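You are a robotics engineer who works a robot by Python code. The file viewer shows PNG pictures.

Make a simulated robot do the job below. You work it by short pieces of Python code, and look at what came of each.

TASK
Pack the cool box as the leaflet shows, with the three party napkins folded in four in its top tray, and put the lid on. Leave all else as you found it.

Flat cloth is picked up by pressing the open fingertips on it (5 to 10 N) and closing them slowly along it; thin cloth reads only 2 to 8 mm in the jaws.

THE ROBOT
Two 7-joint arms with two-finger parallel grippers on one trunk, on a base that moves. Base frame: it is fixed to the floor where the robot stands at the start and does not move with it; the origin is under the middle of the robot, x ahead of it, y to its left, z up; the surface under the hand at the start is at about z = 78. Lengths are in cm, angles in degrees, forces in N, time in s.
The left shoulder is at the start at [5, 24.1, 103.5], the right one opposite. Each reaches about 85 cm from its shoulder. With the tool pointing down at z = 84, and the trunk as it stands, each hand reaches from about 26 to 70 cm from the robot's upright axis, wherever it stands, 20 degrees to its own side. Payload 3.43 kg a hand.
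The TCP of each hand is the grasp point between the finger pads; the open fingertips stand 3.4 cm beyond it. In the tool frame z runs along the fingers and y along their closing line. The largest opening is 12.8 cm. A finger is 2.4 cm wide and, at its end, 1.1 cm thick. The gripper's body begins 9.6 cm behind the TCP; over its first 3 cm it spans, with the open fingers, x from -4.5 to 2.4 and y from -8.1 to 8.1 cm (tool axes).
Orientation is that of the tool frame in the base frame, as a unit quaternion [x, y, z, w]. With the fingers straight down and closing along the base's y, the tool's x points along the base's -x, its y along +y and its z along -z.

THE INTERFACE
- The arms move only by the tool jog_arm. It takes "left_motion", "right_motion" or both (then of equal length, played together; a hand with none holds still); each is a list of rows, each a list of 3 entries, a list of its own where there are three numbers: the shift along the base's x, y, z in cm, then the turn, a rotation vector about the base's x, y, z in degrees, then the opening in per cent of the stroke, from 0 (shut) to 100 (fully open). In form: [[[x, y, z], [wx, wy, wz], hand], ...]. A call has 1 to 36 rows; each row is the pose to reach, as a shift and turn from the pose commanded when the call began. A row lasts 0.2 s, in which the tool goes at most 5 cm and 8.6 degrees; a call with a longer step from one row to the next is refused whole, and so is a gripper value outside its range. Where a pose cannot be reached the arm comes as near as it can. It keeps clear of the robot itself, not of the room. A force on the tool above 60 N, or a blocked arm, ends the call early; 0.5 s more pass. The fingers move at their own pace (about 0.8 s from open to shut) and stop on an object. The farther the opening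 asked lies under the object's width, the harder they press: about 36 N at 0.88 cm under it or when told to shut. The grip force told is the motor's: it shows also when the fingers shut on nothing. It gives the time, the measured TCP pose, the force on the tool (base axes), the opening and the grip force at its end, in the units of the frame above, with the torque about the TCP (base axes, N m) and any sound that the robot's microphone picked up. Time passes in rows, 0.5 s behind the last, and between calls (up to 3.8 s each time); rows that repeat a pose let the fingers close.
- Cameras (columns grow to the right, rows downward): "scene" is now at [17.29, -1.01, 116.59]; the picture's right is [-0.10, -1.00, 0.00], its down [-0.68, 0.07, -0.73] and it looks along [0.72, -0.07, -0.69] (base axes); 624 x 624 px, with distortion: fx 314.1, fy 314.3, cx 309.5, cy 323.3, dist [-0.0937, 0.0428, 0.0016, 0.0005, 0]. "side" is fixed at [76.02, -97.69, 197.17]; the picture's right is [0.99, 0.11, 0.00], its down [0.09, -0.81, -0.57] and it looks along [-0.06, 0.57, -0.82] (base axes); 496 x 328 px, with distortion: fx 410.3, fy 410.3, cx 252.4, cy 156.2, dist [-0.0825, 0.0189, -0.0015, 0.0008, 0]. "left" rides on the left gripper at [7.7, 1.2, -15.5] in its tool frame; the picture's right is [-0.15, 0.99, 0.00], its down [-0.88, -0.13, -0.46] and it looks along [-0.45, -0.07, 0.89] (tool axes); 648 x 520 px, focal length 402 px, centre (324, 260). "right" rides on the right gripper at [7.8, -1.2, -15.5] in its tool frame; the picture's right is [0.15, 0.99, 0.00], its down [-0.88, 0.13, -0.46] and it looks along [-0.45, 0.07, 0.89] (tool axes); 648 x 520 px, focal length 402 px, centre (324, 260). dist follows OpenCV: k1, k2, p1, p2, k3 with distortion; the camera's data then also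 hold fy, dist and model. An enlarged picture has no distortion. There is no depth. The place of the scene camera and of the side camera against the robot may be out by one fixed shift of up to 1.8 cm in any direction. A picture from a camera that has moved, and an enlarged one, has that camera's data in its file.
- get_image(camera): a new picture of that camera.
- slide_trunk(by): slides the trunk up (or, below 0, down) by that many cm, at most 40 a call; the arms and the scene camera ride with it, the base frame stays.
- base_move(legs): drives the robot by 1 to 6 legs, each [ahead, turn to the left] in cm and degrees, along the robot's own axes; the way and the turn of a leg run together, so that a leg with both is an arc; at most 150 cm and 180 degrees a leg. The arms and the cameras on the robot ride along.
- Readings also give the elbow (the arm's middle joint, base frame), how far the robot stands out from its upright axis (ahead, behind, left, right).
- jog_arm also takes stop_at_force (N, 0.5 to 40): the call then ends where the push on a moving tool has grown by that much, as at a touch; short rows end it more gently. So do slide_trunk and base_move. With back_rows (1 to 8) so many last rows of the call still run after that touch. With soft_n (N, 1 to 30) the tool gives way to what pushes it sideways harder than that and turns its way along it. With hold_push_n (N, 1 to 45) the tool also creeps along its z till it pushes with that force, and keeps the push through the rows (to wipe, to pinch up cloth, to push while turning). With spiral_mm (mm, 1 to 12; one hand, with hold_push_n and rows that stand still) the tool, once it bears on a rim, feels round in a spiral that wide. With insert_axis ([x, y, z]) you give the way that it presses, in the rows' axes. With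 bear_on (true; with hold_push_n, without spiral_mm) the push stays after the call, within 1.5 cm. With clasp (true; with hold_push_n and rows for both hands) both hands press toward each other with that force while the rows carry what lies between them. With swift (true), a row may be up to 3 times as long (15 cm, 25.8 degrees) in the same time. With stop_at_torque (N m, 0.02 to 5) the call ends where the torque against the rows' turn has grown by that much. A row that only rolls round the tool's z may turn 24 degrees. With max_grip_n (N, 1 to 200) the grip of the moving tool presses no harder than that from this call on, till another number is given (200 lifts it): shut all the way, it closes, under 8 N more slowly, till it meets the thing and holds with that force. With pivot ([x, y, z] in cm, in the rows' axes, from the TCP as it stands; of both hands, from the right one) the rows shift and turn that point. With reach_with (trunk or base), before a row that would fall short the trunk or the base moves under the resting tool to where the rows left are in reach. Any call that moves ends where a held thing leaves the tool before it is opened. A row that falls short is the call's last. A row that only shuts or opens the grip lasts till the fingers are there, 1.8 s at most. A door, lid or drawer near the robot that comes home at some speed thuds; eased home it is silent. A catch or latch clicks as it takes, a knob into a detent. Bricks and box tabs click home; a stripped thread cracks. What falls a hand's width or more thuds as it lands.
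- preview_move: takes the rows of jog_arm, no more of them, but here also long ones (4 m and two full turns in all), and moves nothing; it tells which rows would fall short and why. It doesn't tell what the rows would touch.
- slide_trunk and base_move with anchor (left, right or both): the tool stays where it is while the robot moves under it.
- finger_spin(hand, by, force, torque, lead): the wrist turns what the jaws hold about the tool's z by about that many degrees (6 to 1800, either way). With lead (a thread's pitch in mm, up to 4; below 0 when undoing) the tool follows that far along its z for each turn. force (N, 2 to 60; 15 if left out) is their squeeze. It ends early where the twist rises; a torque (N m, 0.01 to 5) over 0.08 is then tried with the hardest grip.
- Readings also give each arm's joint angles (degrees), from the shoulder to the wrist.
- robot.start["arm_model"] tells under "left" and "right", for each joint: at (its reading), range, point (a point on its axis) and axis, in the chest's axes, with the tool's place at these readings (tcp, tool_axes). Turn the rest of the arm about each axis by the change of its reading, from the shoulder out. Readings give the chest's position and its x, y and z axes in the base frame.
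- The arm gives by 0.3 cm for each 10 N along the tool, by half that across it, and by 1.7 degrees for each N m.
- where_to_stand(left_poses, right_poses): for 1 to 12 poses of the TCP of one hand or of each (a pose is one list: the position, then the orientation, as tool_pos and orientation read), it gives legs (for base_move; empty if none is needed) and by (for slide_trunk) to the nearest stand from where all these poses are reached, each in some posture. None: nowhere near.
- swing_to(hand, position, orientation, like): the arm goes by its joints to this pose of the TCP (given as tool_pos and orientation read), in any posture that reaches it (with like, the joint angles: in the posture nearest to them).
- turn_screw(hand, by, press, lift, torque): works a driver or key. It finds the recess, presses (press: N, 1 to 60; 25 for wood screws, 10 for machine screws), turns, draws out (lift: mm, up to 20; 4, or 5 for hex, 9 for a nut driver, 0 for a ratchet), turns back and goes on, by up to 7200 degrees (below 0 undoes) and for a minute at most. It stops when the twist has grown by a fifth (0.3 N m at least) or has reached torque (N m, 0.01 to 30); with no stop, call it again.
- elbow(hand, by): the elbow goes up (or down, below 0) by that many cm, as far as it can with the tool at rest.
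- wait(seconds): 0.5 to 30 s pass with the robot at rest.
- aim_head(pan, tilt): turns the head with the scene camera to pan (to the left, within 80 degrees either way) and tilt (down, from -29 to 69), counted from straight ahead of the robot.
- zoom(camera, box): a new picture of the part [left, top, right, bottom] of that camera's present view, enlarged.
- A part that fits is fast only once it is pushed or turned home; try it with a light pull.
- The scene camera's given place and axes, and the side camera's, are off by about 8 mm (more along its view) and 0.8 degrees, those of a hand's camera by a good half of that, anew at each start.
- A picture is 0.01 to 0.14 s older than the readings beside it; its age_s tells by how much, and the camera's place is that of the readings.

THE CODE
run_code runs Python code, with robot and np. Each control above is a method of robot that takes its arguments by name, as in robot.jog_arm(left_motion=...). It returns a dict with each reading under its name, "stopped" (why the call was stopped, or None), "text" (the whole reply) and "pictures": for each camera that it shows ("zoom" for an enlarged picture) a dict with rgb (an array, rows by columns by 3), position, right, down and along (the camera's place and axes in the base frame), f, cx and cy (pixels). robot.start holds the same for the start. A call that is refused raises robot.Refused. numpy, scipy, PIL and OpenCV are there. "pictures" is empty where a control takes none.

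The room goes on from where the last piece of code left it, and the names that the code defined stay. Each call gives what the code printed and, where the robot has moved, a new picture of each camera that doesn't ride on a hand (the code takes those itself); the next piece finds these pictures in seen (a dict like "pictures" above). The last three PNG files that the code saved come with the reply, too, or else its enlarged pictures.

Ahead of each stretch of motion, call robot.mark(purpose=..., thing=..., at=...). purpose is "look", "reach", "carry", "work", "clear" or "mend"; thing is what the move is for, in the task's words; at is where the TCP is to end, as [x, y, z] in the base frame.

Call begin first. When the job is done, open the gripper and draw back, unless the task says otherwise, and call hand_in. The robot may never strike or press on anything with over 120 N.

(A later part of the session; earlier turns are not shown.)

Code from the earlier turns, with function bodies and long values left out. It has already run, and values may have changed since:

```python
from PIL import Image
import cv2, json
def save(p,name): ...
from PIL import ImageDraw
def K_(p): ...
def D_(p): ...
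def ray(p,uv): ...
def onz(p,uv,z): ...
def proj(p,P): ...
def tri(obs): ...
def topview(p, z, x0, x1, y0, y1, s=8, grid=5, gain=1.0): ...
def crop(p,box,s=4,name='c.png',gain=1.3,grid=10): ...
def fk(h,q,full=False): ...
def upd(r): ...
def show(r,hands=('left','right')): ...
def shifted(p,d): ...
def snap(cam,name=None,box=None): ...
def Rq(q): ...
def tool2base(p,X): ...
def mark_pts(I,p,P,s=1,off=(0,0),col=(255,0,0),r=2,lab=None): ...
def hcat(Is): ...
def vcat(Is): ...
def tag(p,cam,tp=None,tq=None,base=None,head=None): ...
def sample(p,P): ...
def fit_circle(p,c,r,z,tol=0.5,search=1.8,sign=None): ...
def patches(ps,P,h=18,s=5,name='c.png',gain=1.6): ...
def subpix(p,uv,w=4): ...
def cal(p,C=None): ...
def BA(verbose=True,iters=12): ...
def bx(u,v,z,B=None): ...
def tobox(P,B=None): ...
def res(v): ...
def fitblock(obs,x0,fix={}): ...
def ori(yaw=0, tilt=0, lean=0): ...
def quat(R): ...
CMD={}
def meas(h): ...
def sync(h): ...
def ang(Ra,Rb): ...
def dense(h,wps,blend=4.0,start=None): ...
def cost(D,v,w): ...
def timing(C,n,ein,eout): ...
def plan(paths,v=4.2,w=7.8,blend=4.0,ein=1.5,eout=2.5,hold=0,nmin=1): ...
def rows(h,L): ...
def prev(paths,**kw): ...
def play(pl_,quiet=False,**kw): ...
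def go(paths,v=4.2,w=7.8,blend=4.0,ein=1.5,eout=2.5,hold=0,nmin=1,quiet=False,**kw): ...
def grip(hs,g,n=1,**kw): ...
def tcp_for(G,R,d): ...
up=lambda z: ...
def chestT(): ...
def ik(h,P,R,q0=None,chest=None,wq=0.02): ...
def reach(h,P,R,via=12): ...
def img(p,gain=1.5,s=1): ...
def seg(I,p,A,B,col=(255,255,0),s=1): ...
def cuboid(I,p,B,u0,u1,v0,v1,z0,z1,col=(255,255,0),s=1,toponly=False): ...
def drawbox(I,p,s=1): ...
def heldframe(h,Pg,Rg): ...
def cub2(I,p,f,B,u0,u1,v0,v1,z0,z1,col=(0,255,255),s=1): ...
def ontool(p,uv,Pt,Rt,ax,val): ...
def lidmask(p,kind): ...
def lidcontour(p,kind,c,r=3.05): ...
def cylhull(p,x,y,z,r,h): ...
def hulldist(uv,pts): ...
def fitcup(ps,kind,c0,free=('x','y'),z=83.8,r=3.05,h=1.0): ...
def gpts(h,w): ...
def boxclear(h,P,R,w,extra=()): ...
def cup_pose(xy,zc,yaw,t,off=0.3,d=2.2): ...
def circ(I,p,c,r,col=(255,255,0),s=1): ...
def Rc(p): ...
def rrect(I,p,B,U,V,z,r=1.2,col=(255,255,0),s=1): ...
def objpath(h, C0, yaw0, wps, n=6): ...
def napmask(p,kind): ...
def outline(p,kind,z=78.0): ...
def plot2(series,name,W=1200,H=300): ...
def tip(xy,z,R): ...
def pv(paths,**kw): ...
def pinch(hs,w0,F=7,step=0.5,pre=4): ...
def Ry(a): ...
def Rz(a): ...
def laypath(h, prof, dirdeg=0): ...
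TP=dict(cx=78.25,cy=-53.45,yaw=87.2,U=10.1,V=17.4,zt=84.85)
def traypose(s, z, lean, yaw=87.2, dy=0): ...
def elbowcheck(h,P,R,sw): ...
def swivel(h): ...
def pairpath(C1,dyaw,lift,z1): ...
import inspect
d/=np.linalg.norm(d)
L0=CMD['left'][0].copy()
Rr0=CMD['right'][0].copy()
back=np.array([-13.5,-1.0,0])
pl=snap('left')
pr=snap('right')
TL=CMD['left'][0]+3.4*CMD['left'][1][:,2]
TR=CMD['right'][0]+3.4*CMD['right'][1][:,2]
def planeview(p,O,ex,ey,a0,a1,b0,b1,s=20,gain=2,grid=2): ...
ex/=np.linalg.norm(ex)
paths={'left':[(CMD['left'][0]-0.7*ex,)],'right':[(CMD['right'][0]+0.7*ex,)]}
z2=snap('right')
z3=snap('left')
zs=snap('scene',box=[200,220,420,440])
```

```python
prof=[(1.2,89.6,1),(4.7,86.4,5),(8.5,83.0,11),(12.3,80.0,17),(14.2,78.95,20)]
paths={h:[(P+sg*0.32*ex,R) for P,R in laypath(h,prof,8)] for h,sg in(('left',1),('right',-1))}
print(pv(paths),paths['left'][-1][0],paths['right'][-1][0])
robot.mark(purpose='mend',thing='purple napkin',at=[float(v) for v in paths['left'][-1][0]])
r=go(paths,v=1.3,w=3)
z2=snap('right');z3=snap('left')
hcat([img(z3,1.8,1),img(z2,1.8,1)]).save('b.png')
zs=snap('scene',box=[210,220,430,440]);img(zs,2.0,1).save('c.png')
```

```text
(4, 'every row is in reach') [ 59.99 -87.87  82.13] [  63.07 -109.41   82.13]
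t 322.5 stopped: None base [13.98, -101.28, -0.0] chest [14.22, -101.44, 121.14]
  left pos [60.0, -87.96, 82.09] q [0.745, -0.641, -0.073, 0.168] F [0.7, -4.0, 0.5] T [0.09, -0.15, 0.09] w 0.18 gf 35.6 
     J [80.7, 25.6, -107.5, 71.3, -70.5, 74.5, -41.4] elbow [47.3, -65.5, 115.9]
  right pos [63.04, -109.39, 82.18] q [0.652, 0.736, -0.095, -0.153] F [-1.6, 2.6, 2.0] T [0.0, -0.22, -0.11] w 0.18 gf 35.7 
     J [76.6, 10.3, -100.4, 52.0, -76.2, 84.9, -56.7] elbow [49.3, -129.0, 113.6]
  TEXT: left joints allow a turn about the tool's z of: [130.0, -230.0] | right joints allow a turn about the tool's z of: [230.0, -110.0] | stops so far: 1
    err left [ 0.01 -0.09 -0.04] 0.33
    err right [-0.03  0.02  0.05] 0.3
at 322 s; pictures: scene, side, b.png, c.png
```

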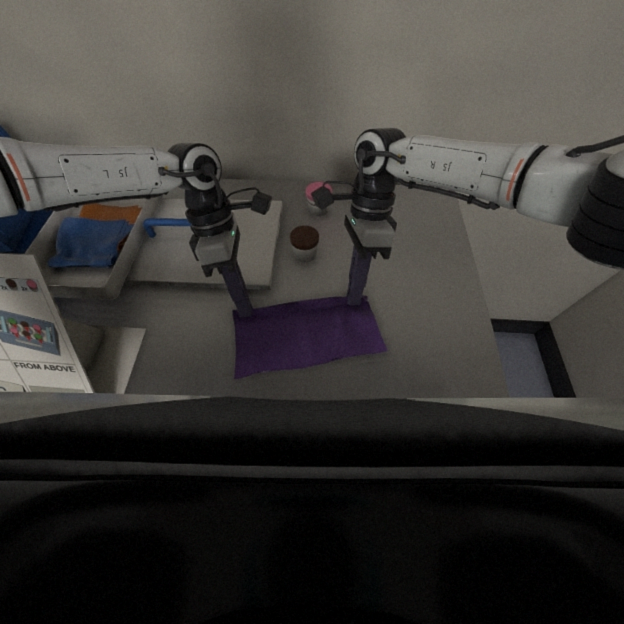

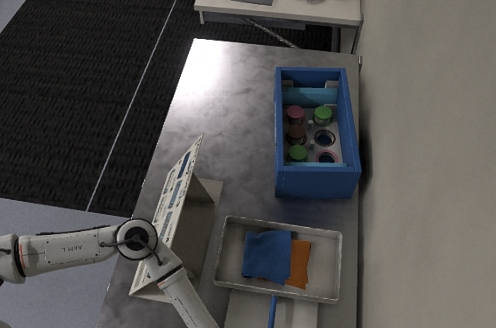

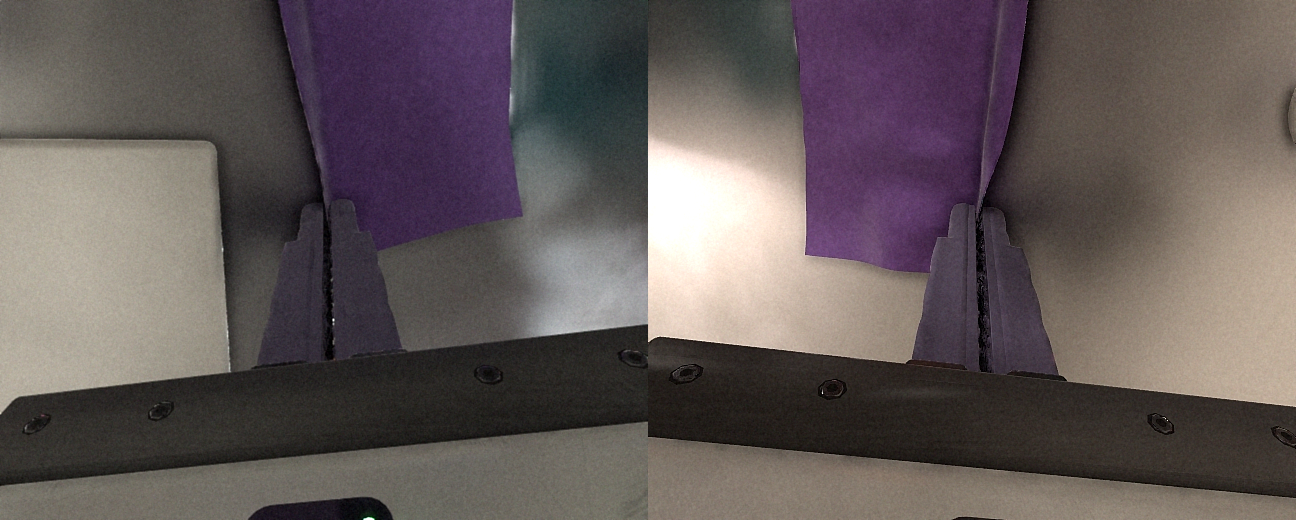

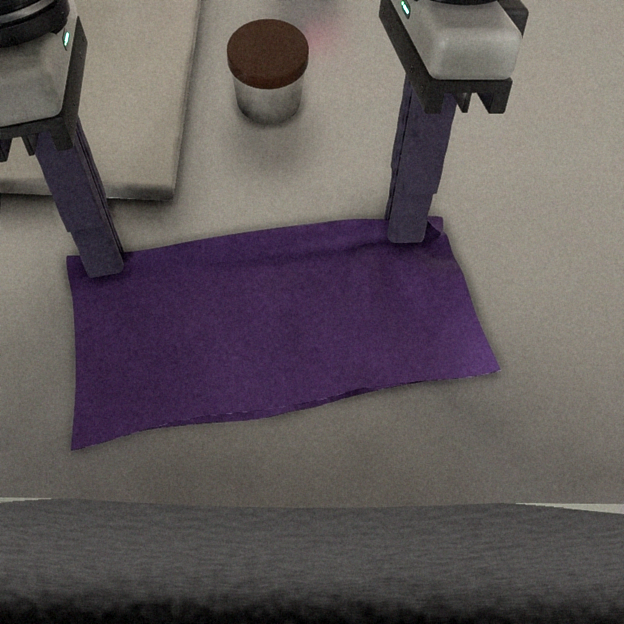

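```python
robot.mark(purpose='clear',thing='purple napkin',at=[float(v) for v in CMD['left'][0]+np.array([1.5,0,8])])
grip(['left','right'],2.2,2)
fw=Rz(8)[:,0]
paths={'left':[(CMD['left'][0]+1.0*fw+up(2.5),CMD['left'][1],2.4),(CMD['left'][0]+1.0*fw+up(9),ori(85,-4),4.0)],
       'right':[(CMD['right'][0]+1.0*fw+up(2.5),CMD['right'][1],2.4),(np.array([62,-117,93.]),ori(-70,0),4.0)]}
print(pv(paths))
r=go(paths,v=3)
z2=snap('right');z3=snap('left')
hcat([img(z3,1.8,1),img(z2,1.8,1)]).save('b.png')
zs=snap('scene',box=[210,220,430,440]);img(zs,2.0,1).save('c.png')
hcat([topview(cal(p),78.2,38,72,-122,-80,s=13,grid=5,gain=1.6) for p in(zs,z3,z2)]).save('a.png')
```

```text
t 323.4 stopped: None base [13.98, -101.28, -0.0] chest [14.24, -101.44, 121.14]
  left pos [60.0, -87.84, 82.07] q [0.745, -0.641, -0.073, 0.168] F [0.6, -1.8, 0.1] T [0.3, -0.02, 0.0] w 2.19 gf 0.0 
     J [80.7, 25.8, -107.5, 71.4, -70.5, 74.5, -41.5] elbow [47.3, -65.4, 115.9]
  right pos [63.06, -109.48, 82.08] q [0.652, 0.736, -0.095, -0.153] F [-0.2, 0.1, 0.0] T [-0.07, 0.03, -0.07] w 2.19 gf 0.2 
     J [76.5, 10.4, -100.4, 52.0, -76.3, 84.9, -56.8] elbow [49.3, -129.0, 113.6]
  TEXT: left joints allow a turn about the tool's z of: [130.0, -230.0] | right joints allow a turn about the tool's z of: [230.0, -110.0] | stops so far: 1
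    err left [ 0.01  0.03 -0.06] 0.33
    err right [-0.01 -0.07 -0.05] 0.3
(3, 'every row is in reach')
t 325.3 stopped: None base [13.98, -101.28, -0.0] chest [14.24, -101.44, 121.01]
  left pos [60.96, -87.78, 91.1] q [-0.677, 0.736, -0.025, -0.025] F [0.9, -1.6, -2.0] T [0.29, 0.21, 0.0] w 3.9 gf 0.0 
     J [96.1, 33.5, -109.6, 97.4, -84.8, 69.8, -33.2] elbow [45.8, -61.6, 123.2]
  right pos [62.06, -117.04, 92.99] q [0.574, 0.819, 0.0, -0.001] F [1.0, 0.7, -0.9] T [-0.06, 0.25, -0.06] w 3.99 gf 0.1 
     J [93.1, 35.5, -102.2, 96.1, -88.5, 79.4, -49.4] elbow [45.8, -141.8, 122.0]
  TEXT: left joints allow a turn about the tool's z of: [130.0, -220.0] | right joints allow a turn about the tool's z of: [220.0, -120.0] | stops so far: 1
    err left [-0.02 -0.05 -0.03] 0.28
    err right [ 0.06 -0.04 -0.01] 0.12
at 325 s; pictures: scene, side, b.png, c.png, a.png
```

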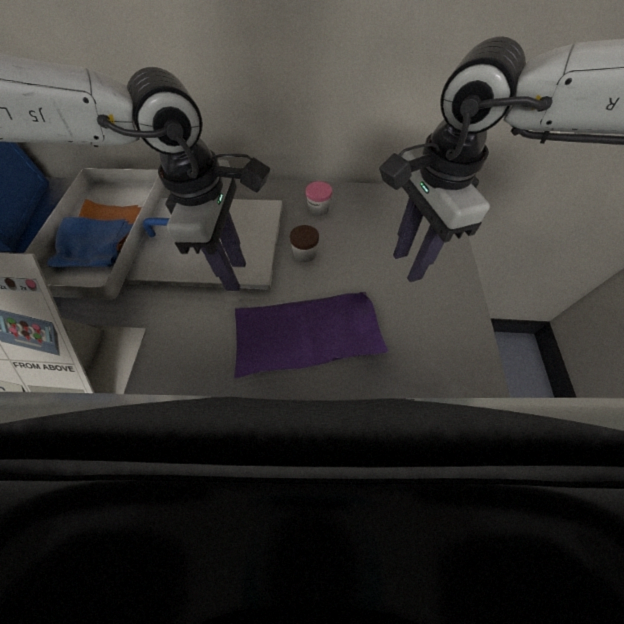

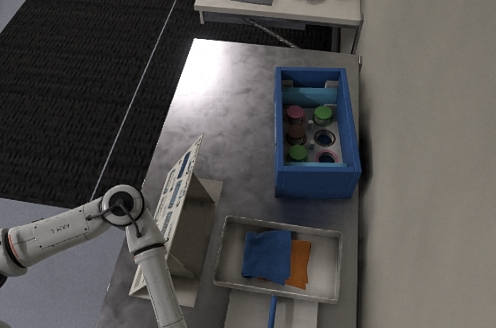

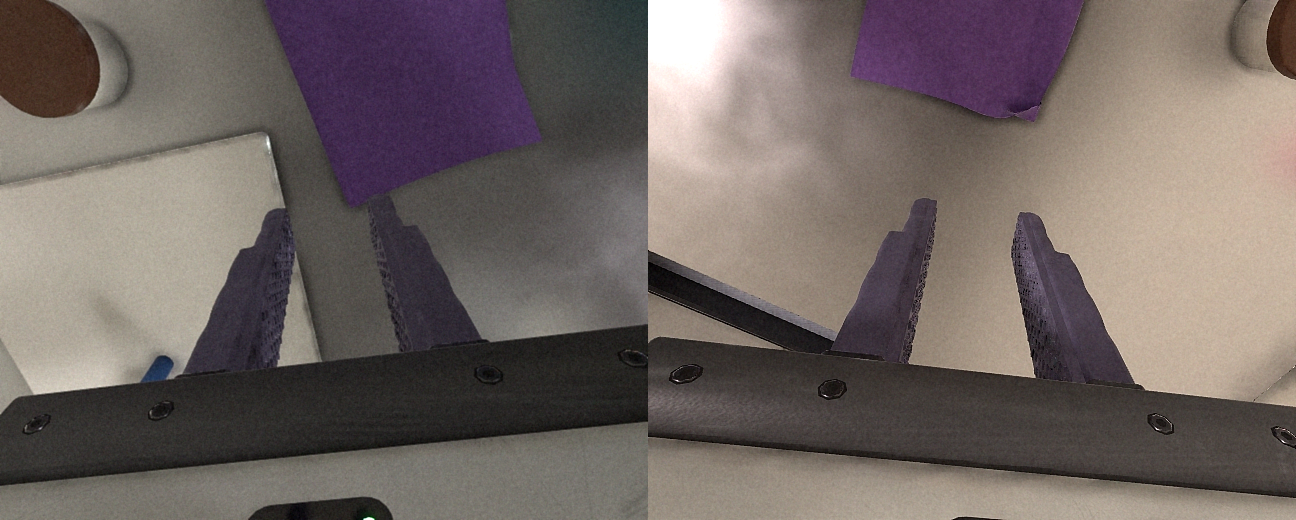

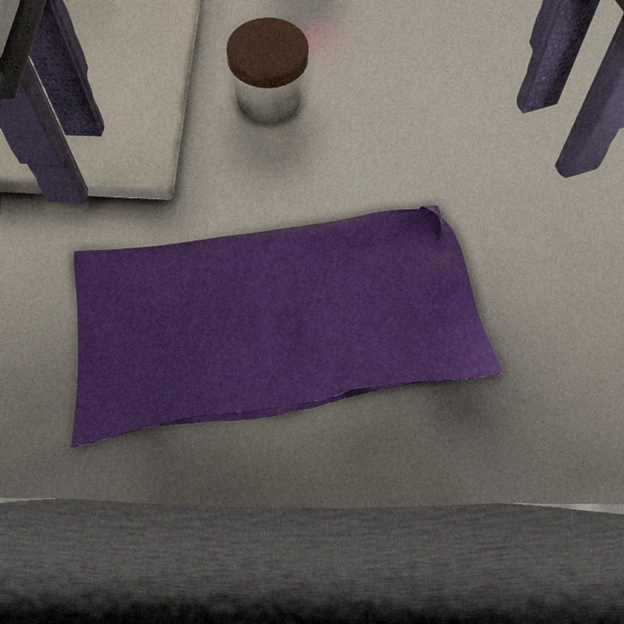

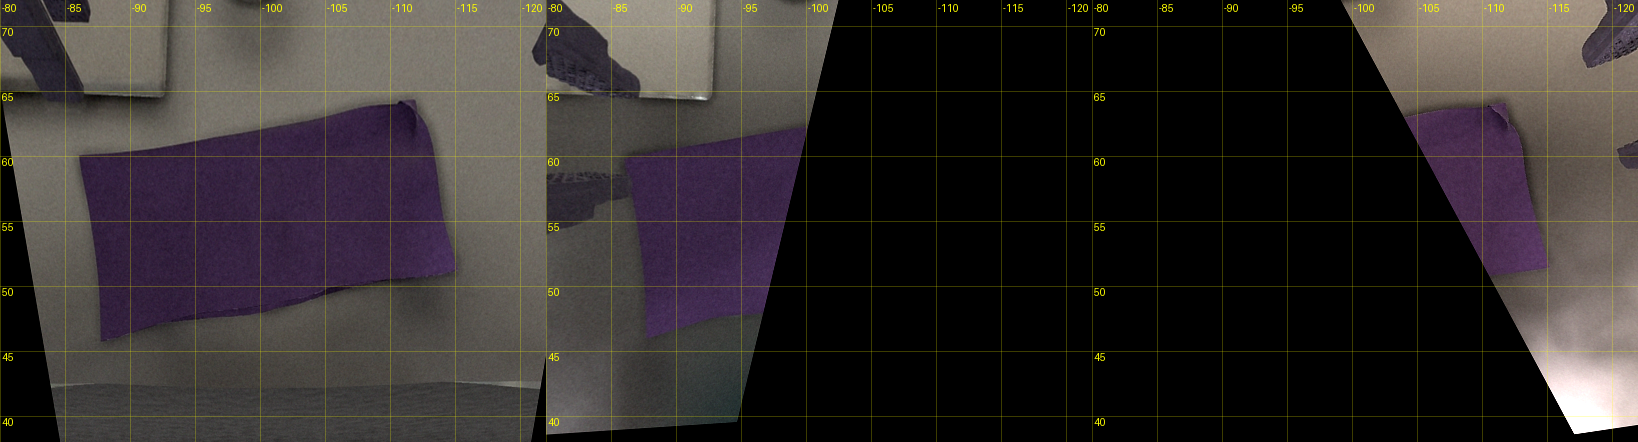

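```python
z2=snap('right',box=[185,0,405,150]);z3=snap('left',box=[400,20,580,200])
hcat([img(z3,2.2,1),img(z2,2.0,1)]).save('b.png')
za=snap('scene',box=[225,330,295,390]);zb=snap('scene',box=[325,310,395,370])
hcat([img(za,2.6,1),img(zb,2.6,1)]).save('c.png')
```

```text
at 325 s; pictures: b.png, c.png
```

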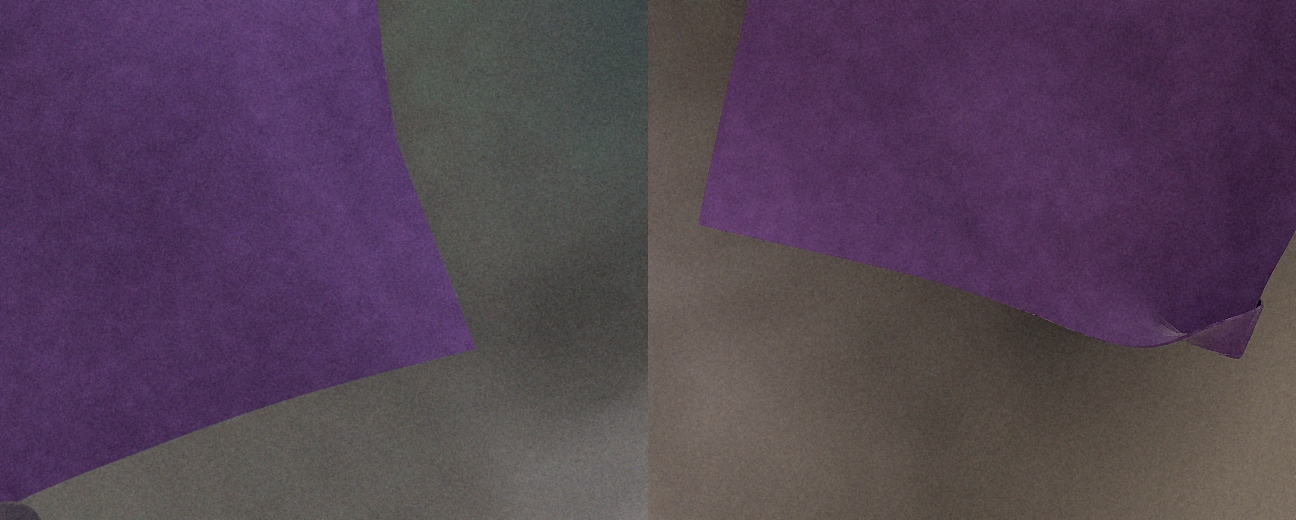

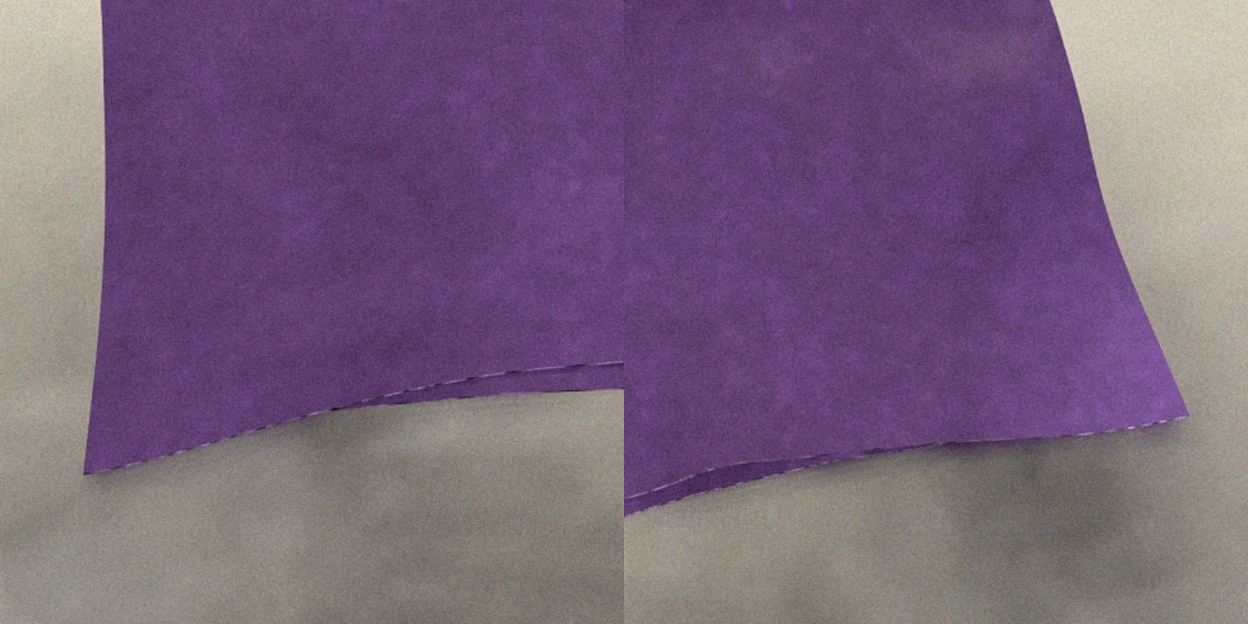

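```python
Rl=ori(9.3,0);Pl=tip((55.35,-100.55),78.65,Rl)
paths={'left':[(Pl+up(5),Rl,6.2),(Pl,Rl,6.2)],'right':[(np.array([65,-124,95.]),ori(-35,8),6.0),(np.array([68,-123,96.]),ori(-10,18),7.6)]}
print(pv(paths))
robot.mark(purpose='reach',thing='purple napkin',at=[float(v) for v in Pl])
r=go(paths,v=3.5)
z3=snap('left');img(z3,1.8,1).save('b.png')
```

```text
(8, 'every row is in reach')
t 328.3 stopped: None base [13.98, -101.28, -0.0] chest [14.24, -101.44, 121.11]
  left pos [55.37, -100.57, 82.02] q [-0.082, 0.997, 0.001, -0.002] F [-0.2, -1.1, 0.5] T [0.19, -0.18, 0.05] w 6.21 gf 0.1 
     J [85.4, 9.7, -113.1, 90.3, -94.8, 66.3, -88.4] elbow [49.8, -73.7, 117.9]
  right pos [68.01, -123.02, 96.0] q [0.088, 0.984, -0.013, 0.157] F [1.6, 0.3, 1.1] T [-0.06, 0.3, -0.08] w 7.56 gf 0.0 
     J [97.1, 43.9, -104.1, 101.6, -104.2, 73.4, -108.8] elbow [43.0, -145.5, 123.5]
  TEXT: left joints allow a turn about the tool's z of: [80.0, -260.0] | right joints allow a turn about the tool's z of: [290.0, -60.0] | stops so far: 1
    err left [ 0.02 -0.02 -0.03] 0.28
    err right [ 0.01 -0.02  0.  ] 0.26
at 328 s; pictures: scene, side, b.png
```

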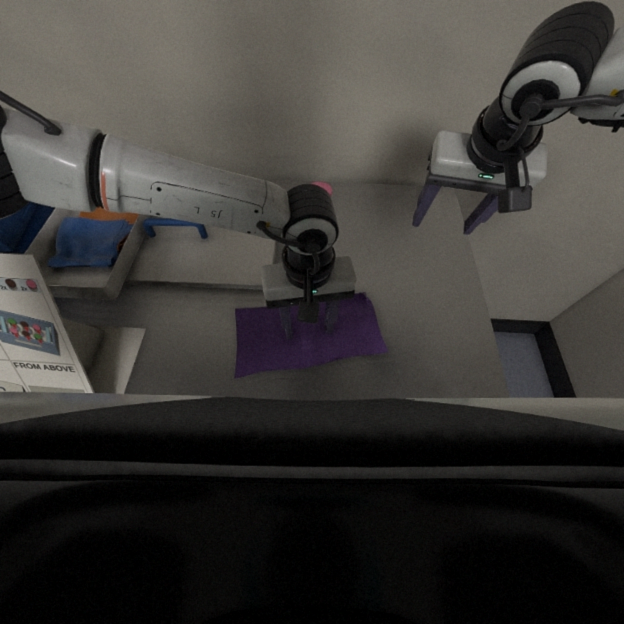

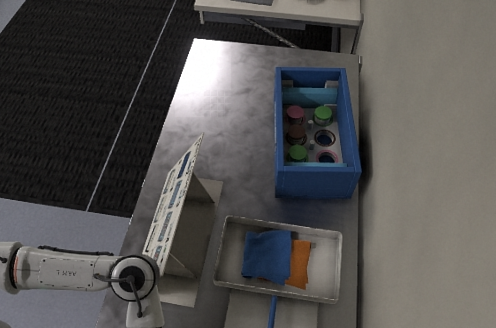

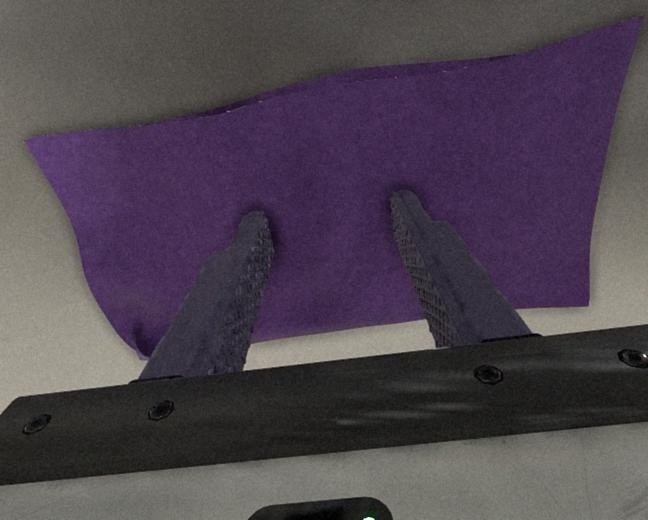

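```python
robot.mark(purpose='work',thing='purple napkin',at=[float(v) for v in Pl-up(0.5)])
r=pinch(['left'],6.2,F=8.5,step=0.5,pre=5)
z3=snap('left');img(z3,1.8,1).save('b.png')
zs=snap('scene',box=[210,220,430,440]);img(zs,2.0,1).save('c.png')
```

```text
t 334.5 stopped: None base [13.98, -101.28, -0.0] chest [14.17, -101.44, 121.11]
  left pos [55.41, -100.6, 81.53] q [-0.08, 0.997, -0.001, 0.0] F [0.4, -1.6, 8.5] T [0.46, -0.04, -0.05] w 0.27 gf 36.3 
     J [84.8, 9.6, -113.3, 89.8, -95.5, 65.8, -88.6] elbow [49.8, -73.8, 117.5]
  TEXT: left joints allow a turn about the tool's z of: [80.0, -260.0] | stops so far: 1
    err left [0. 0. 0.] 0.0
at 335 s; pictures: scene, side, b.png, c.png
```

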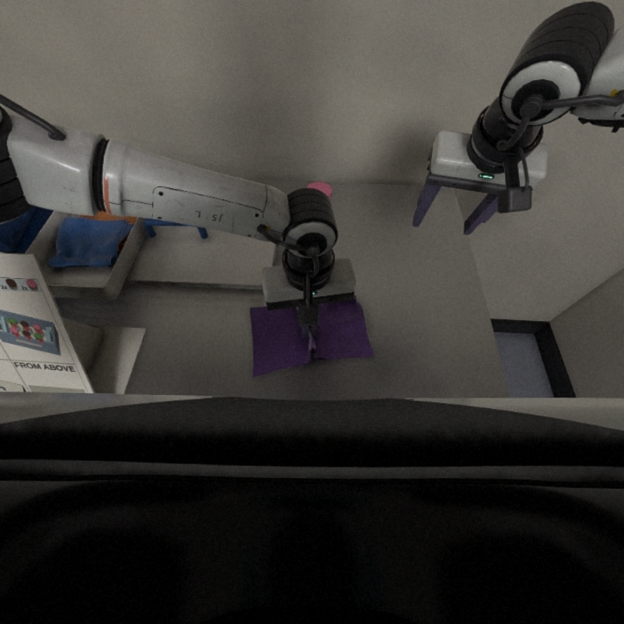

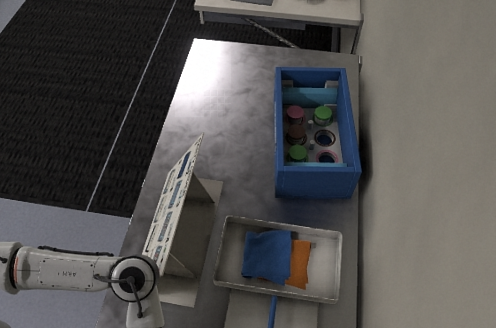

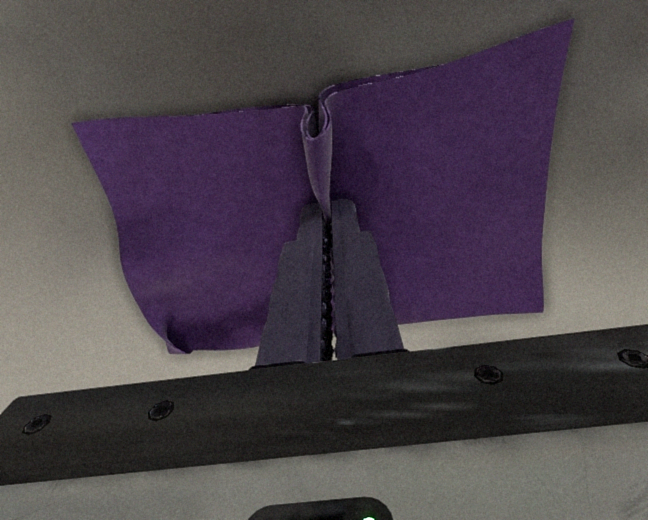

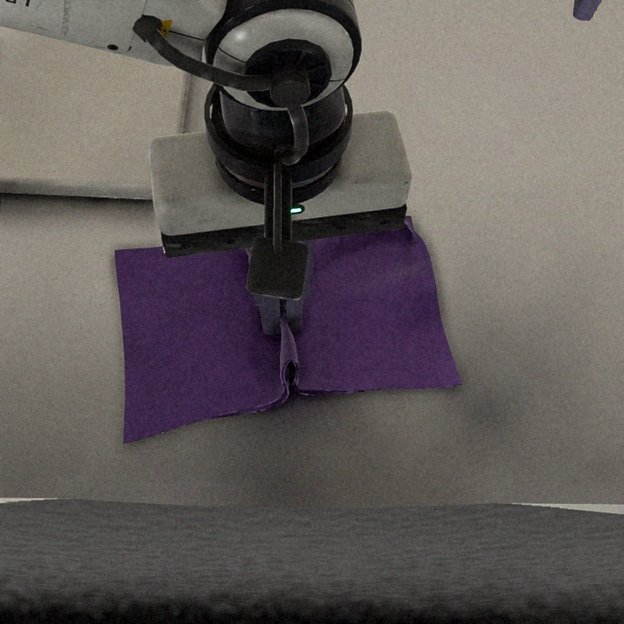

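```python
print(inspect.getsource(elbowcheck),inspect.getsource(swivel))
P0=CMD['left'][0].copy()
robot.mark(purpose='carry',thing='purple napkin',at=[float(v) for v in P0+up(20)])
r=go({'left':[(P0+up(20),)]},v=2.2);sync('left')
z3=snap('left');z2=snap('right');hcat([img(z3,1.8,1),img(z2,1.8,1)]).save('b.png')
zs=snap('scene',box=[200,220,420,440]);img(zs,2.0,1).save('c.png')
```

```text
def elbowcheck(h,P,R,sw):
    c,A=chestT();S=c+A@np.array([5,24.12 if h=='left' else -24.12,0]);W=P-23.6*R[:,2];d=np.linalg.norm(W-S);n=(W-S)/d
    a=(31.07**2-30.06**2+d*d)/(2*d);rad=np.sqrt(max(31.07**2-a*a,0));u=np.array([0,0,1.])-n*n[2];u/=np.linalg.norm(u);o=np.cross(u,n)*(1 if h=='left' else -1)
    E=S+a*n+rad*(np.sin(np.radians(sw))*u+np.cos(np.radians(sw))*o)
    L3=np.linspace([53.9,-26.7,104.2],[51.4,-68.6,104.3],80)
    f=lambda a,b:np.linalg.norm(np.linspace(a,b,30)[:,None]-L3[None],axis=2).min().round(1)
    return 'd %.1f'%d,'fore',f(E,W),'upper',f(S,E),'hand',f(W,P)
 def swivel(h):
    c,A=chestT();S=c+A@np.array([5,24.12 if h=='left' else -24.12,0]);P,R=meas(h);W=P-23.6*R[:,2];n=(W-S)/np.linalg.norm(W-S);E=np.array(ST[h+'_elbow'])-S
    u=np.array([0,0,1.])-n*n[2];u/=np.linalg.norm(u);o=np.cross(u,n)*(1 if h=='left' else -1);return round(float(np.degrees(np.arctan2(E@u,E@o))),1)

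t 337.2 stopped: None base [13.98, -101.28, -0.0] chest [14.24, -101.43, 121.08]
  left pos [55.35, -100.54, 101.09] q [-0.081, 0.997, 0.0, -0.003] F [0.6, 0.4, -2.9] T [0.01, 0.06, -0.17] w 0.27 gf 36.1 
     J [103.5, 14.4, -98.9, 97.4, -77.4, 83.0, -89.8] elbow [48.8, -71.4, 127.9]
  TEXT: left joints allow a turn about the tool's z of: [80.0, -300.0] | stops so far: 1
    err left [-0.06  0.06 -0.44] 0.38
at 338 s; pictures: scene, side, b.png, c.png
```

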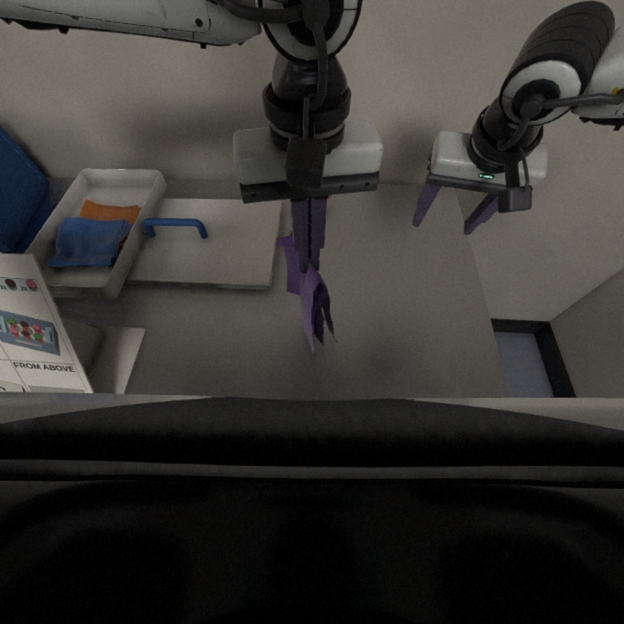

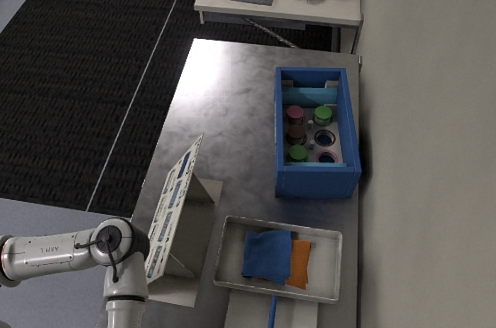

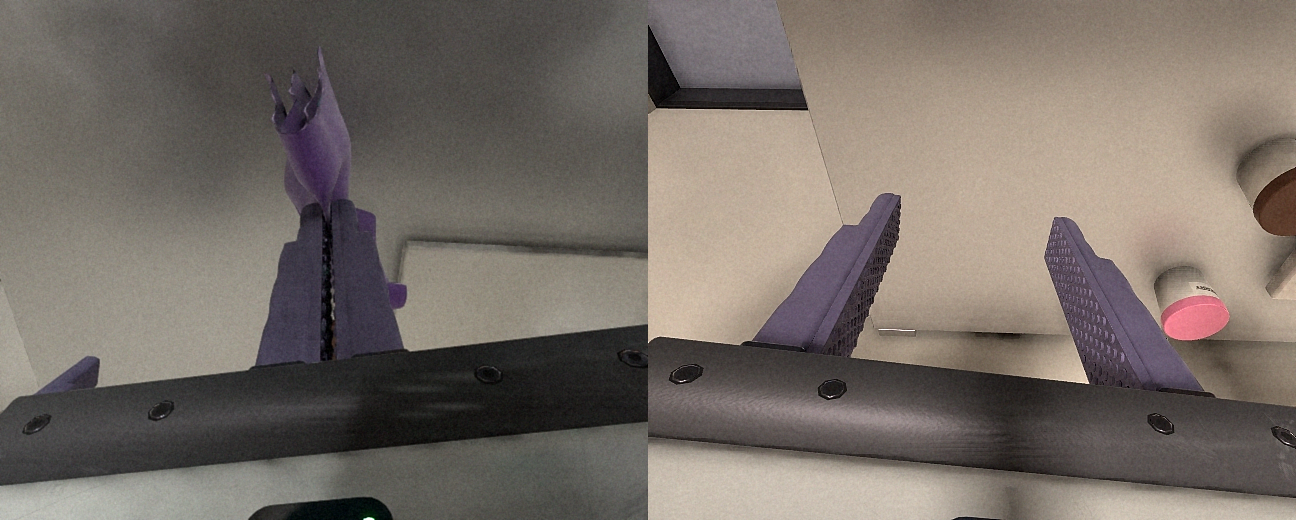

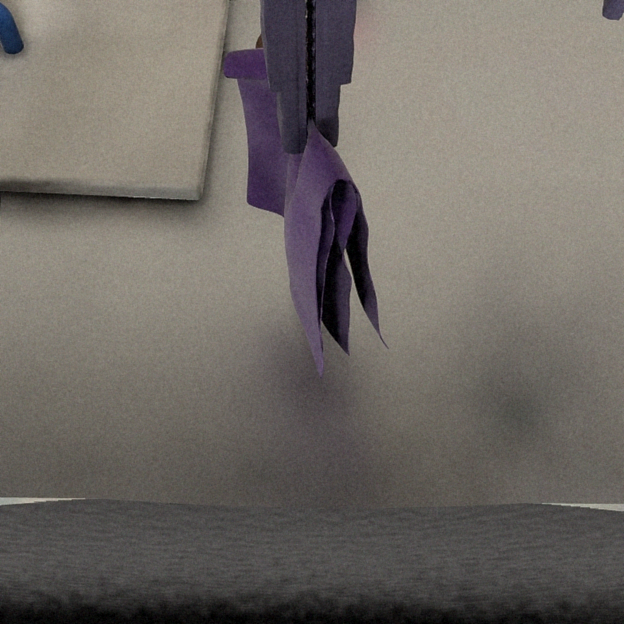

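```python
Rm=Ry(-10)@ori(46,0)
path=[(tip((66,-77),100.3,Rm),Rm),traypose(1.5,99.5,24),traypose(2.2,96.0,25)]
print(pv({'left':path}))
for q in path+[traypose(-10,82.9,10)]: print(elbowcheck('left',q[0],q[1],swivel('left')),elbowcheck('left',q[0],q[1],15))
robot.mark(purpose='carry',thing='purple napkin',at=[float(v) for v in traypose(-10,82.9,10)[0]])
r=go({'left':path},v=3.2,w=6.5)
z3=snap('left');img(z3,1.8,1).save('b.png')
zs=snap('scene',box=[0,130,200,330]);zd=snap('side',box=[200,190,360,310]);hcat([img(zs,2.0,1),img(zd,1.6,1)]).save('c.png')
print(swivel('left'))
```

```text
(10, 'every row is in reach')
('d 42.6', 'fore', np.float64(23.5), 'upper', np.float64(27.6), 'hand', np.float64(16.1)) ('d 42.6', 'fore', np.float64(23.7), 'upper', np.float64(28.2), 'hand', np.float64(16.1))
('d 55.4', 'fore', np.float64(20.7), 'upper', np.float64(25.3), 'hand', np.float64(23.1)) ('d 55.4', 'fore', np.float64(20.9), 'upper', np.float64(25.6), 'hand', np.float64(23.1))
('d 55.5', 'fore', np.float64(17.9), 'upper', np.float64(23.5), 'hand', np.float64(22.0)) ('d 55.5', 'fore', np.float64(18.1), 'upper', np.float64(23.7), 'hand', np.float64(22.0))
('d 52.1', 'fore', np.float64(8.4), 'upper', np.float64(22.6), 'hand', np.float64(12.0)) ('d 52.1', 'fore', np.float64(8.6), 'upper', np.float64(22.8), 'hand', np.float64(12.0))
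t 342.2 stopped: None base [13.98, -101.28, -0.0] chest [14.24, -101.44, 121.04]
  left pos [79.03, -53.49, 99.05] q [-0.673, 0.707, -0.155, 0.15] F [0.3, -1.4, 0.1] T [0.16, -0.04, 0.23] w 0.27 gf 35.9 
     J [96.1, 53.0, -103.0, 56.9, -82.7, 60.3, -89.9] elbow [39.1, -53.6, 122.7]
  TEXT: left joints allow a turn about the tool's z of: [80.0, -260.0] | stops so far: 1
    err left [ 0.02 -0.   -0.03] 0.22
8.8
at 342 s; pictures: scene, side, b.png, c.png
```

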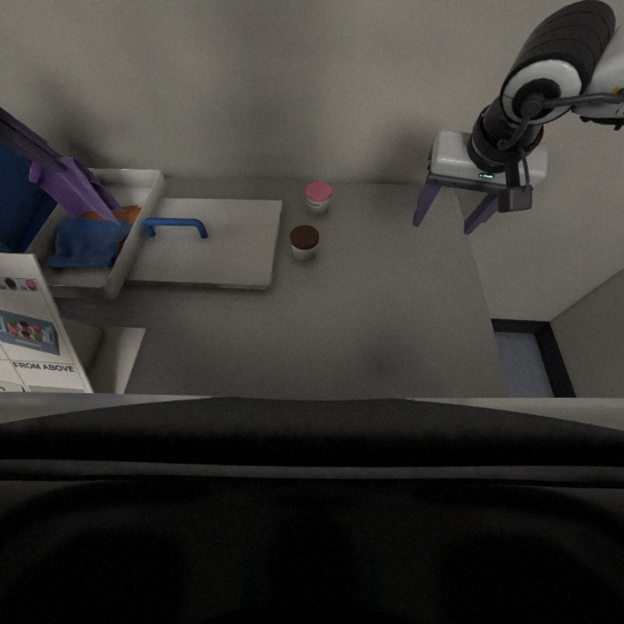

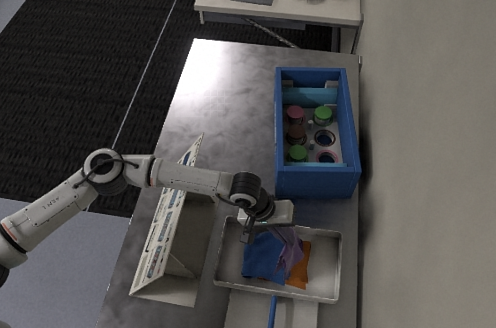

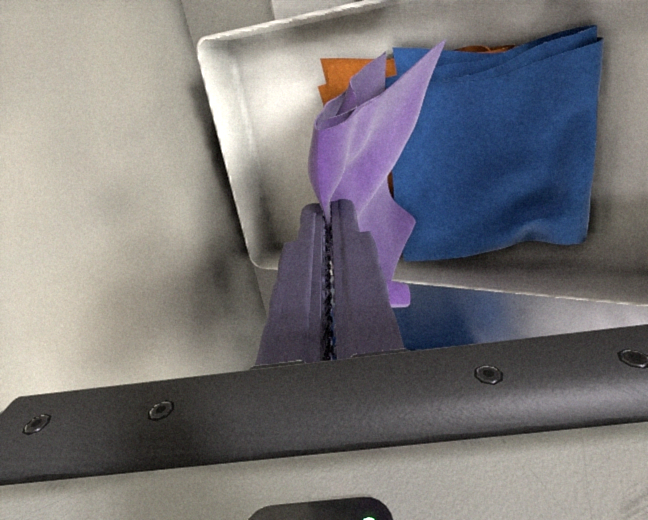

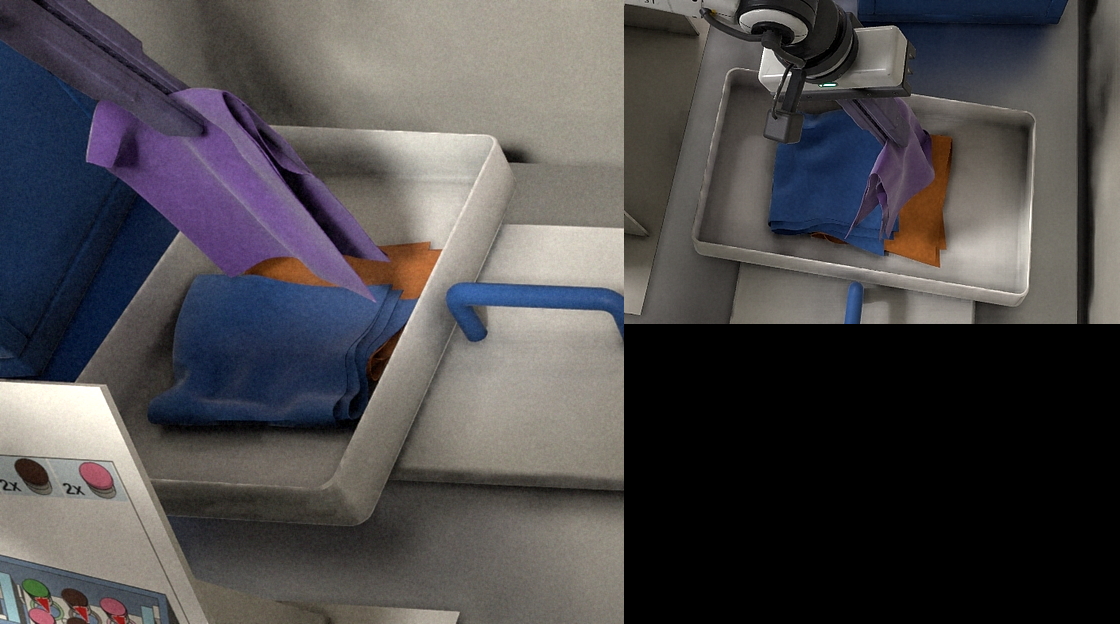

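```python
for a,b in[((376,303),(445,40)),((389,262),(387,52)),((235,276),(416,219)),((86,161),(410,304))]:
    X=tri([(cal(zs),a),(cal(z3),b)]) if len(inspect.signature(tri).parameters)==1 else tri(cal(zs),a,cal(z3),b)
    X0=X[0] if isinstance(X,tuple) else X
    print(X, 's,dy',((np.array(X0)-np.array([TP['cx'],TP['cy'],0]))@Rz(-2.8)).round(1))
```

```text
(array([ 76.2 , -60.72,  84.75]), [0.03, 0.03]) s,dy [-1.7 -7.4 84.7]
(array([ 79.7 , -60.78,  85.25]), [0.0, 0.0]) s,dy [ 1.8 -7.3 85.2]
(array([ 79.35, -48.99,  84.09]), [0.08, 0.08]) s,dy [ 0.9  4.5 84.1]
(array([ 77.01, -48.48,  95.02]), [0.02, 0.02]) s,dy [-1.5  4.9 95. ]
at 342 s; pictures: none, as the robot has not moved
```

```python
path=[traypose(s,z,l,dy=0.9) for s,z,l in[(1.6,93.8,24),(-1.4,91.9,20),(-4.4,89.0,16),(-7.2,86.0,13),(-9.2,83.9,11),(-10,83.1,10)]]
print(pv({'left':path}),elbowcheck('left',path[-1][0],path[-1][1],swivel('left')))
robot.mark(purpose='carry',thing='purple napkin',at=[float(v) for v in path[-1][0]])
r=go({'left':path},v=1.2,w=3)
z3=snap('left');img(z3,1.8,1).save('b.png')
zs=snap('scene',box=[0,130,200,330]);zd=snap('side',box=[200,190,360,310]);hcat([img(zs,2.0,1),img(zd,1.6,1)]).save('c.png')
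print(swivel('left'))
```

```text
(3, 'every row is in reach') ('d 52.5', 'fore', np.float64(8.2), 'upper', np.float64(22.2), 'hand', np.float64(12.0))
t 345.9 stopped: None base [13.98, -101.28, -0.0] chest [14.24, -101.44, 121.04]
  left pos [67.67, -52.06, 86.36] q [-0.686, 0.722, -0.064, 0.061] F [1.8, -1.6, 0.5] T [0.42, 0.17, 0.02] w 0.27 gf 36.3 
     J [86.4, 62.0, -107.1, 69.3, -84.9, 60.4, -86.3] elbow [35.1, -50.7, 119.4]
  TEXT: left joints allow a turn about the tool's z of: [80.0, -260.0] | stops so far: 1
    err left [-0.05 -0.03 -0.09] 0.19
15.9
at 346 s; pictures: scene, side, b.png, c.png
```

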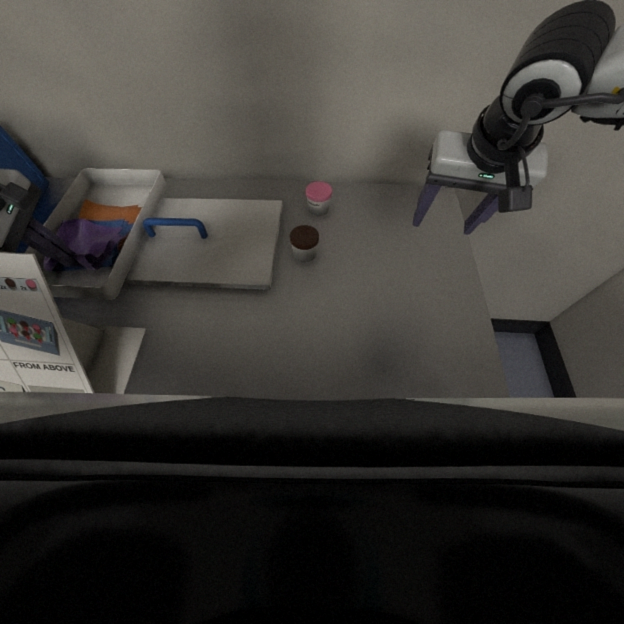

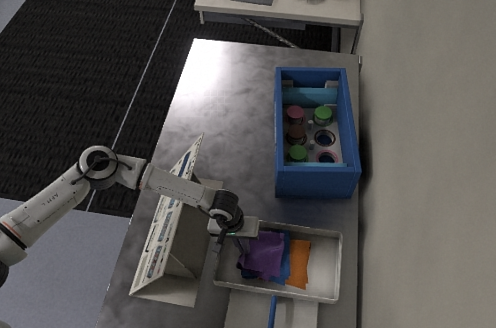

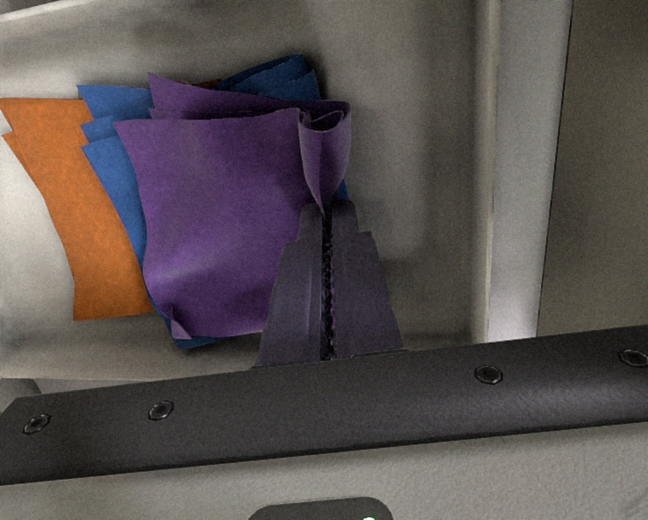

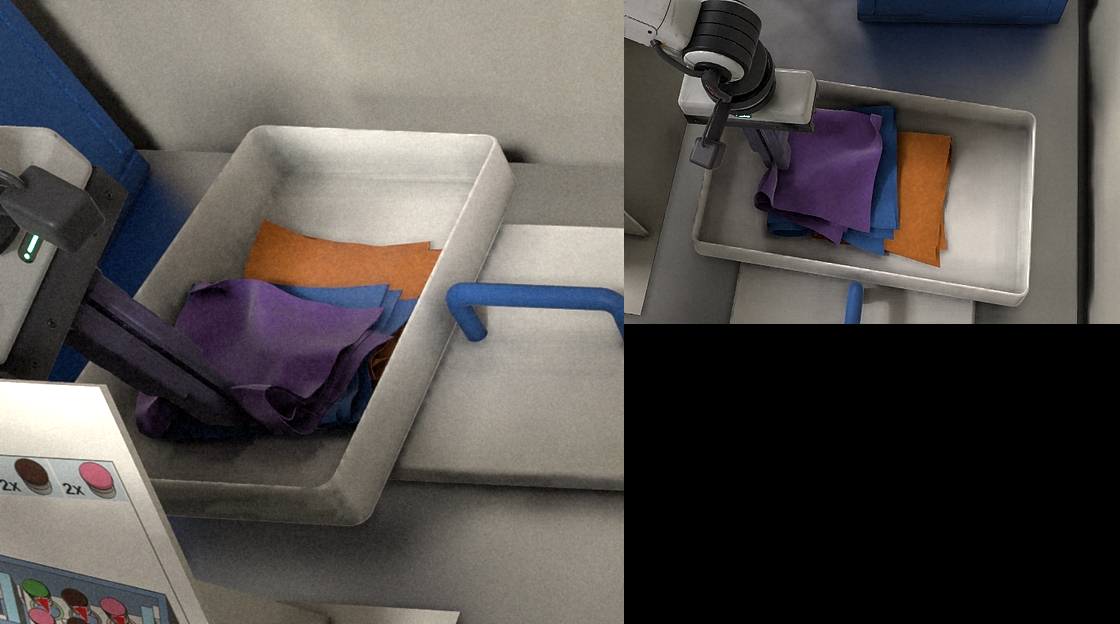

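```python
path=[traypose(-12.3,83.5,5,dy=0.9)+(3.0,),traypose(-12.3,87,5,dy=0.9)+(3.0,),traypose(-9,96,10,dy=-2)+(5.0,)]
for q in path:print(elbowcheck('left',q[0],q[1],swivel('left')))
robot.mark(purpose='clear',thing='purple napkin',at=[float(v) for v in path[-1][0]])
grip(['left'],3.0,2,quiet=True)
r=go({'left':path},v=2.2,w=4,blend=1.2)
z3=snap('left');img(z3,1.8,1).save('b.png')
zs=snap('scene',box=[0,130,200,330]);zd=snap('side',box=[200,190,360,310]);hcat([img(zs,2.0,1),img(zd,1.6,1)]).save('c.png')
```

```text
('d 52.4', 'fore', np.float64(9.4), 'upper', np.float64(23.3), 'hand', np.float64(11.7))
('d 51.8', 'fore', np.float64(12.3), 'upper', np.float64(25.0), 'hand', np.float64(12.0))
('d 50.7', 'fore', np.float64(19.8), 'upper', np.float64(28.3), 'hand', np.float64(15.2))
t 349.2 stopped: None base [13.98, -101.28, -0.0] chest [14.24, -101.44, 121.03]
  left pos [68.58, -55.06, 99.39] q [-0.687, 0.721, -0.063, 0.06] F [0.1, 1.5, -1.6] T [-0.35, -0.06, -0.11] w 5.01 gf 0.0 
     J [101.6, 62.5, -104.4, 75.5, -85.4, 77.6, -80.6] elbow [34.8, -50.6, 123.8]
  TEXT: left joints allow a turn about the tool's z of: [90.0, -250.0] | stops so far: 1
    err left [ 0.01 -0.08  0.04] 0.04
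at 349 s; pictures: scene, side, b.png, c.png
```

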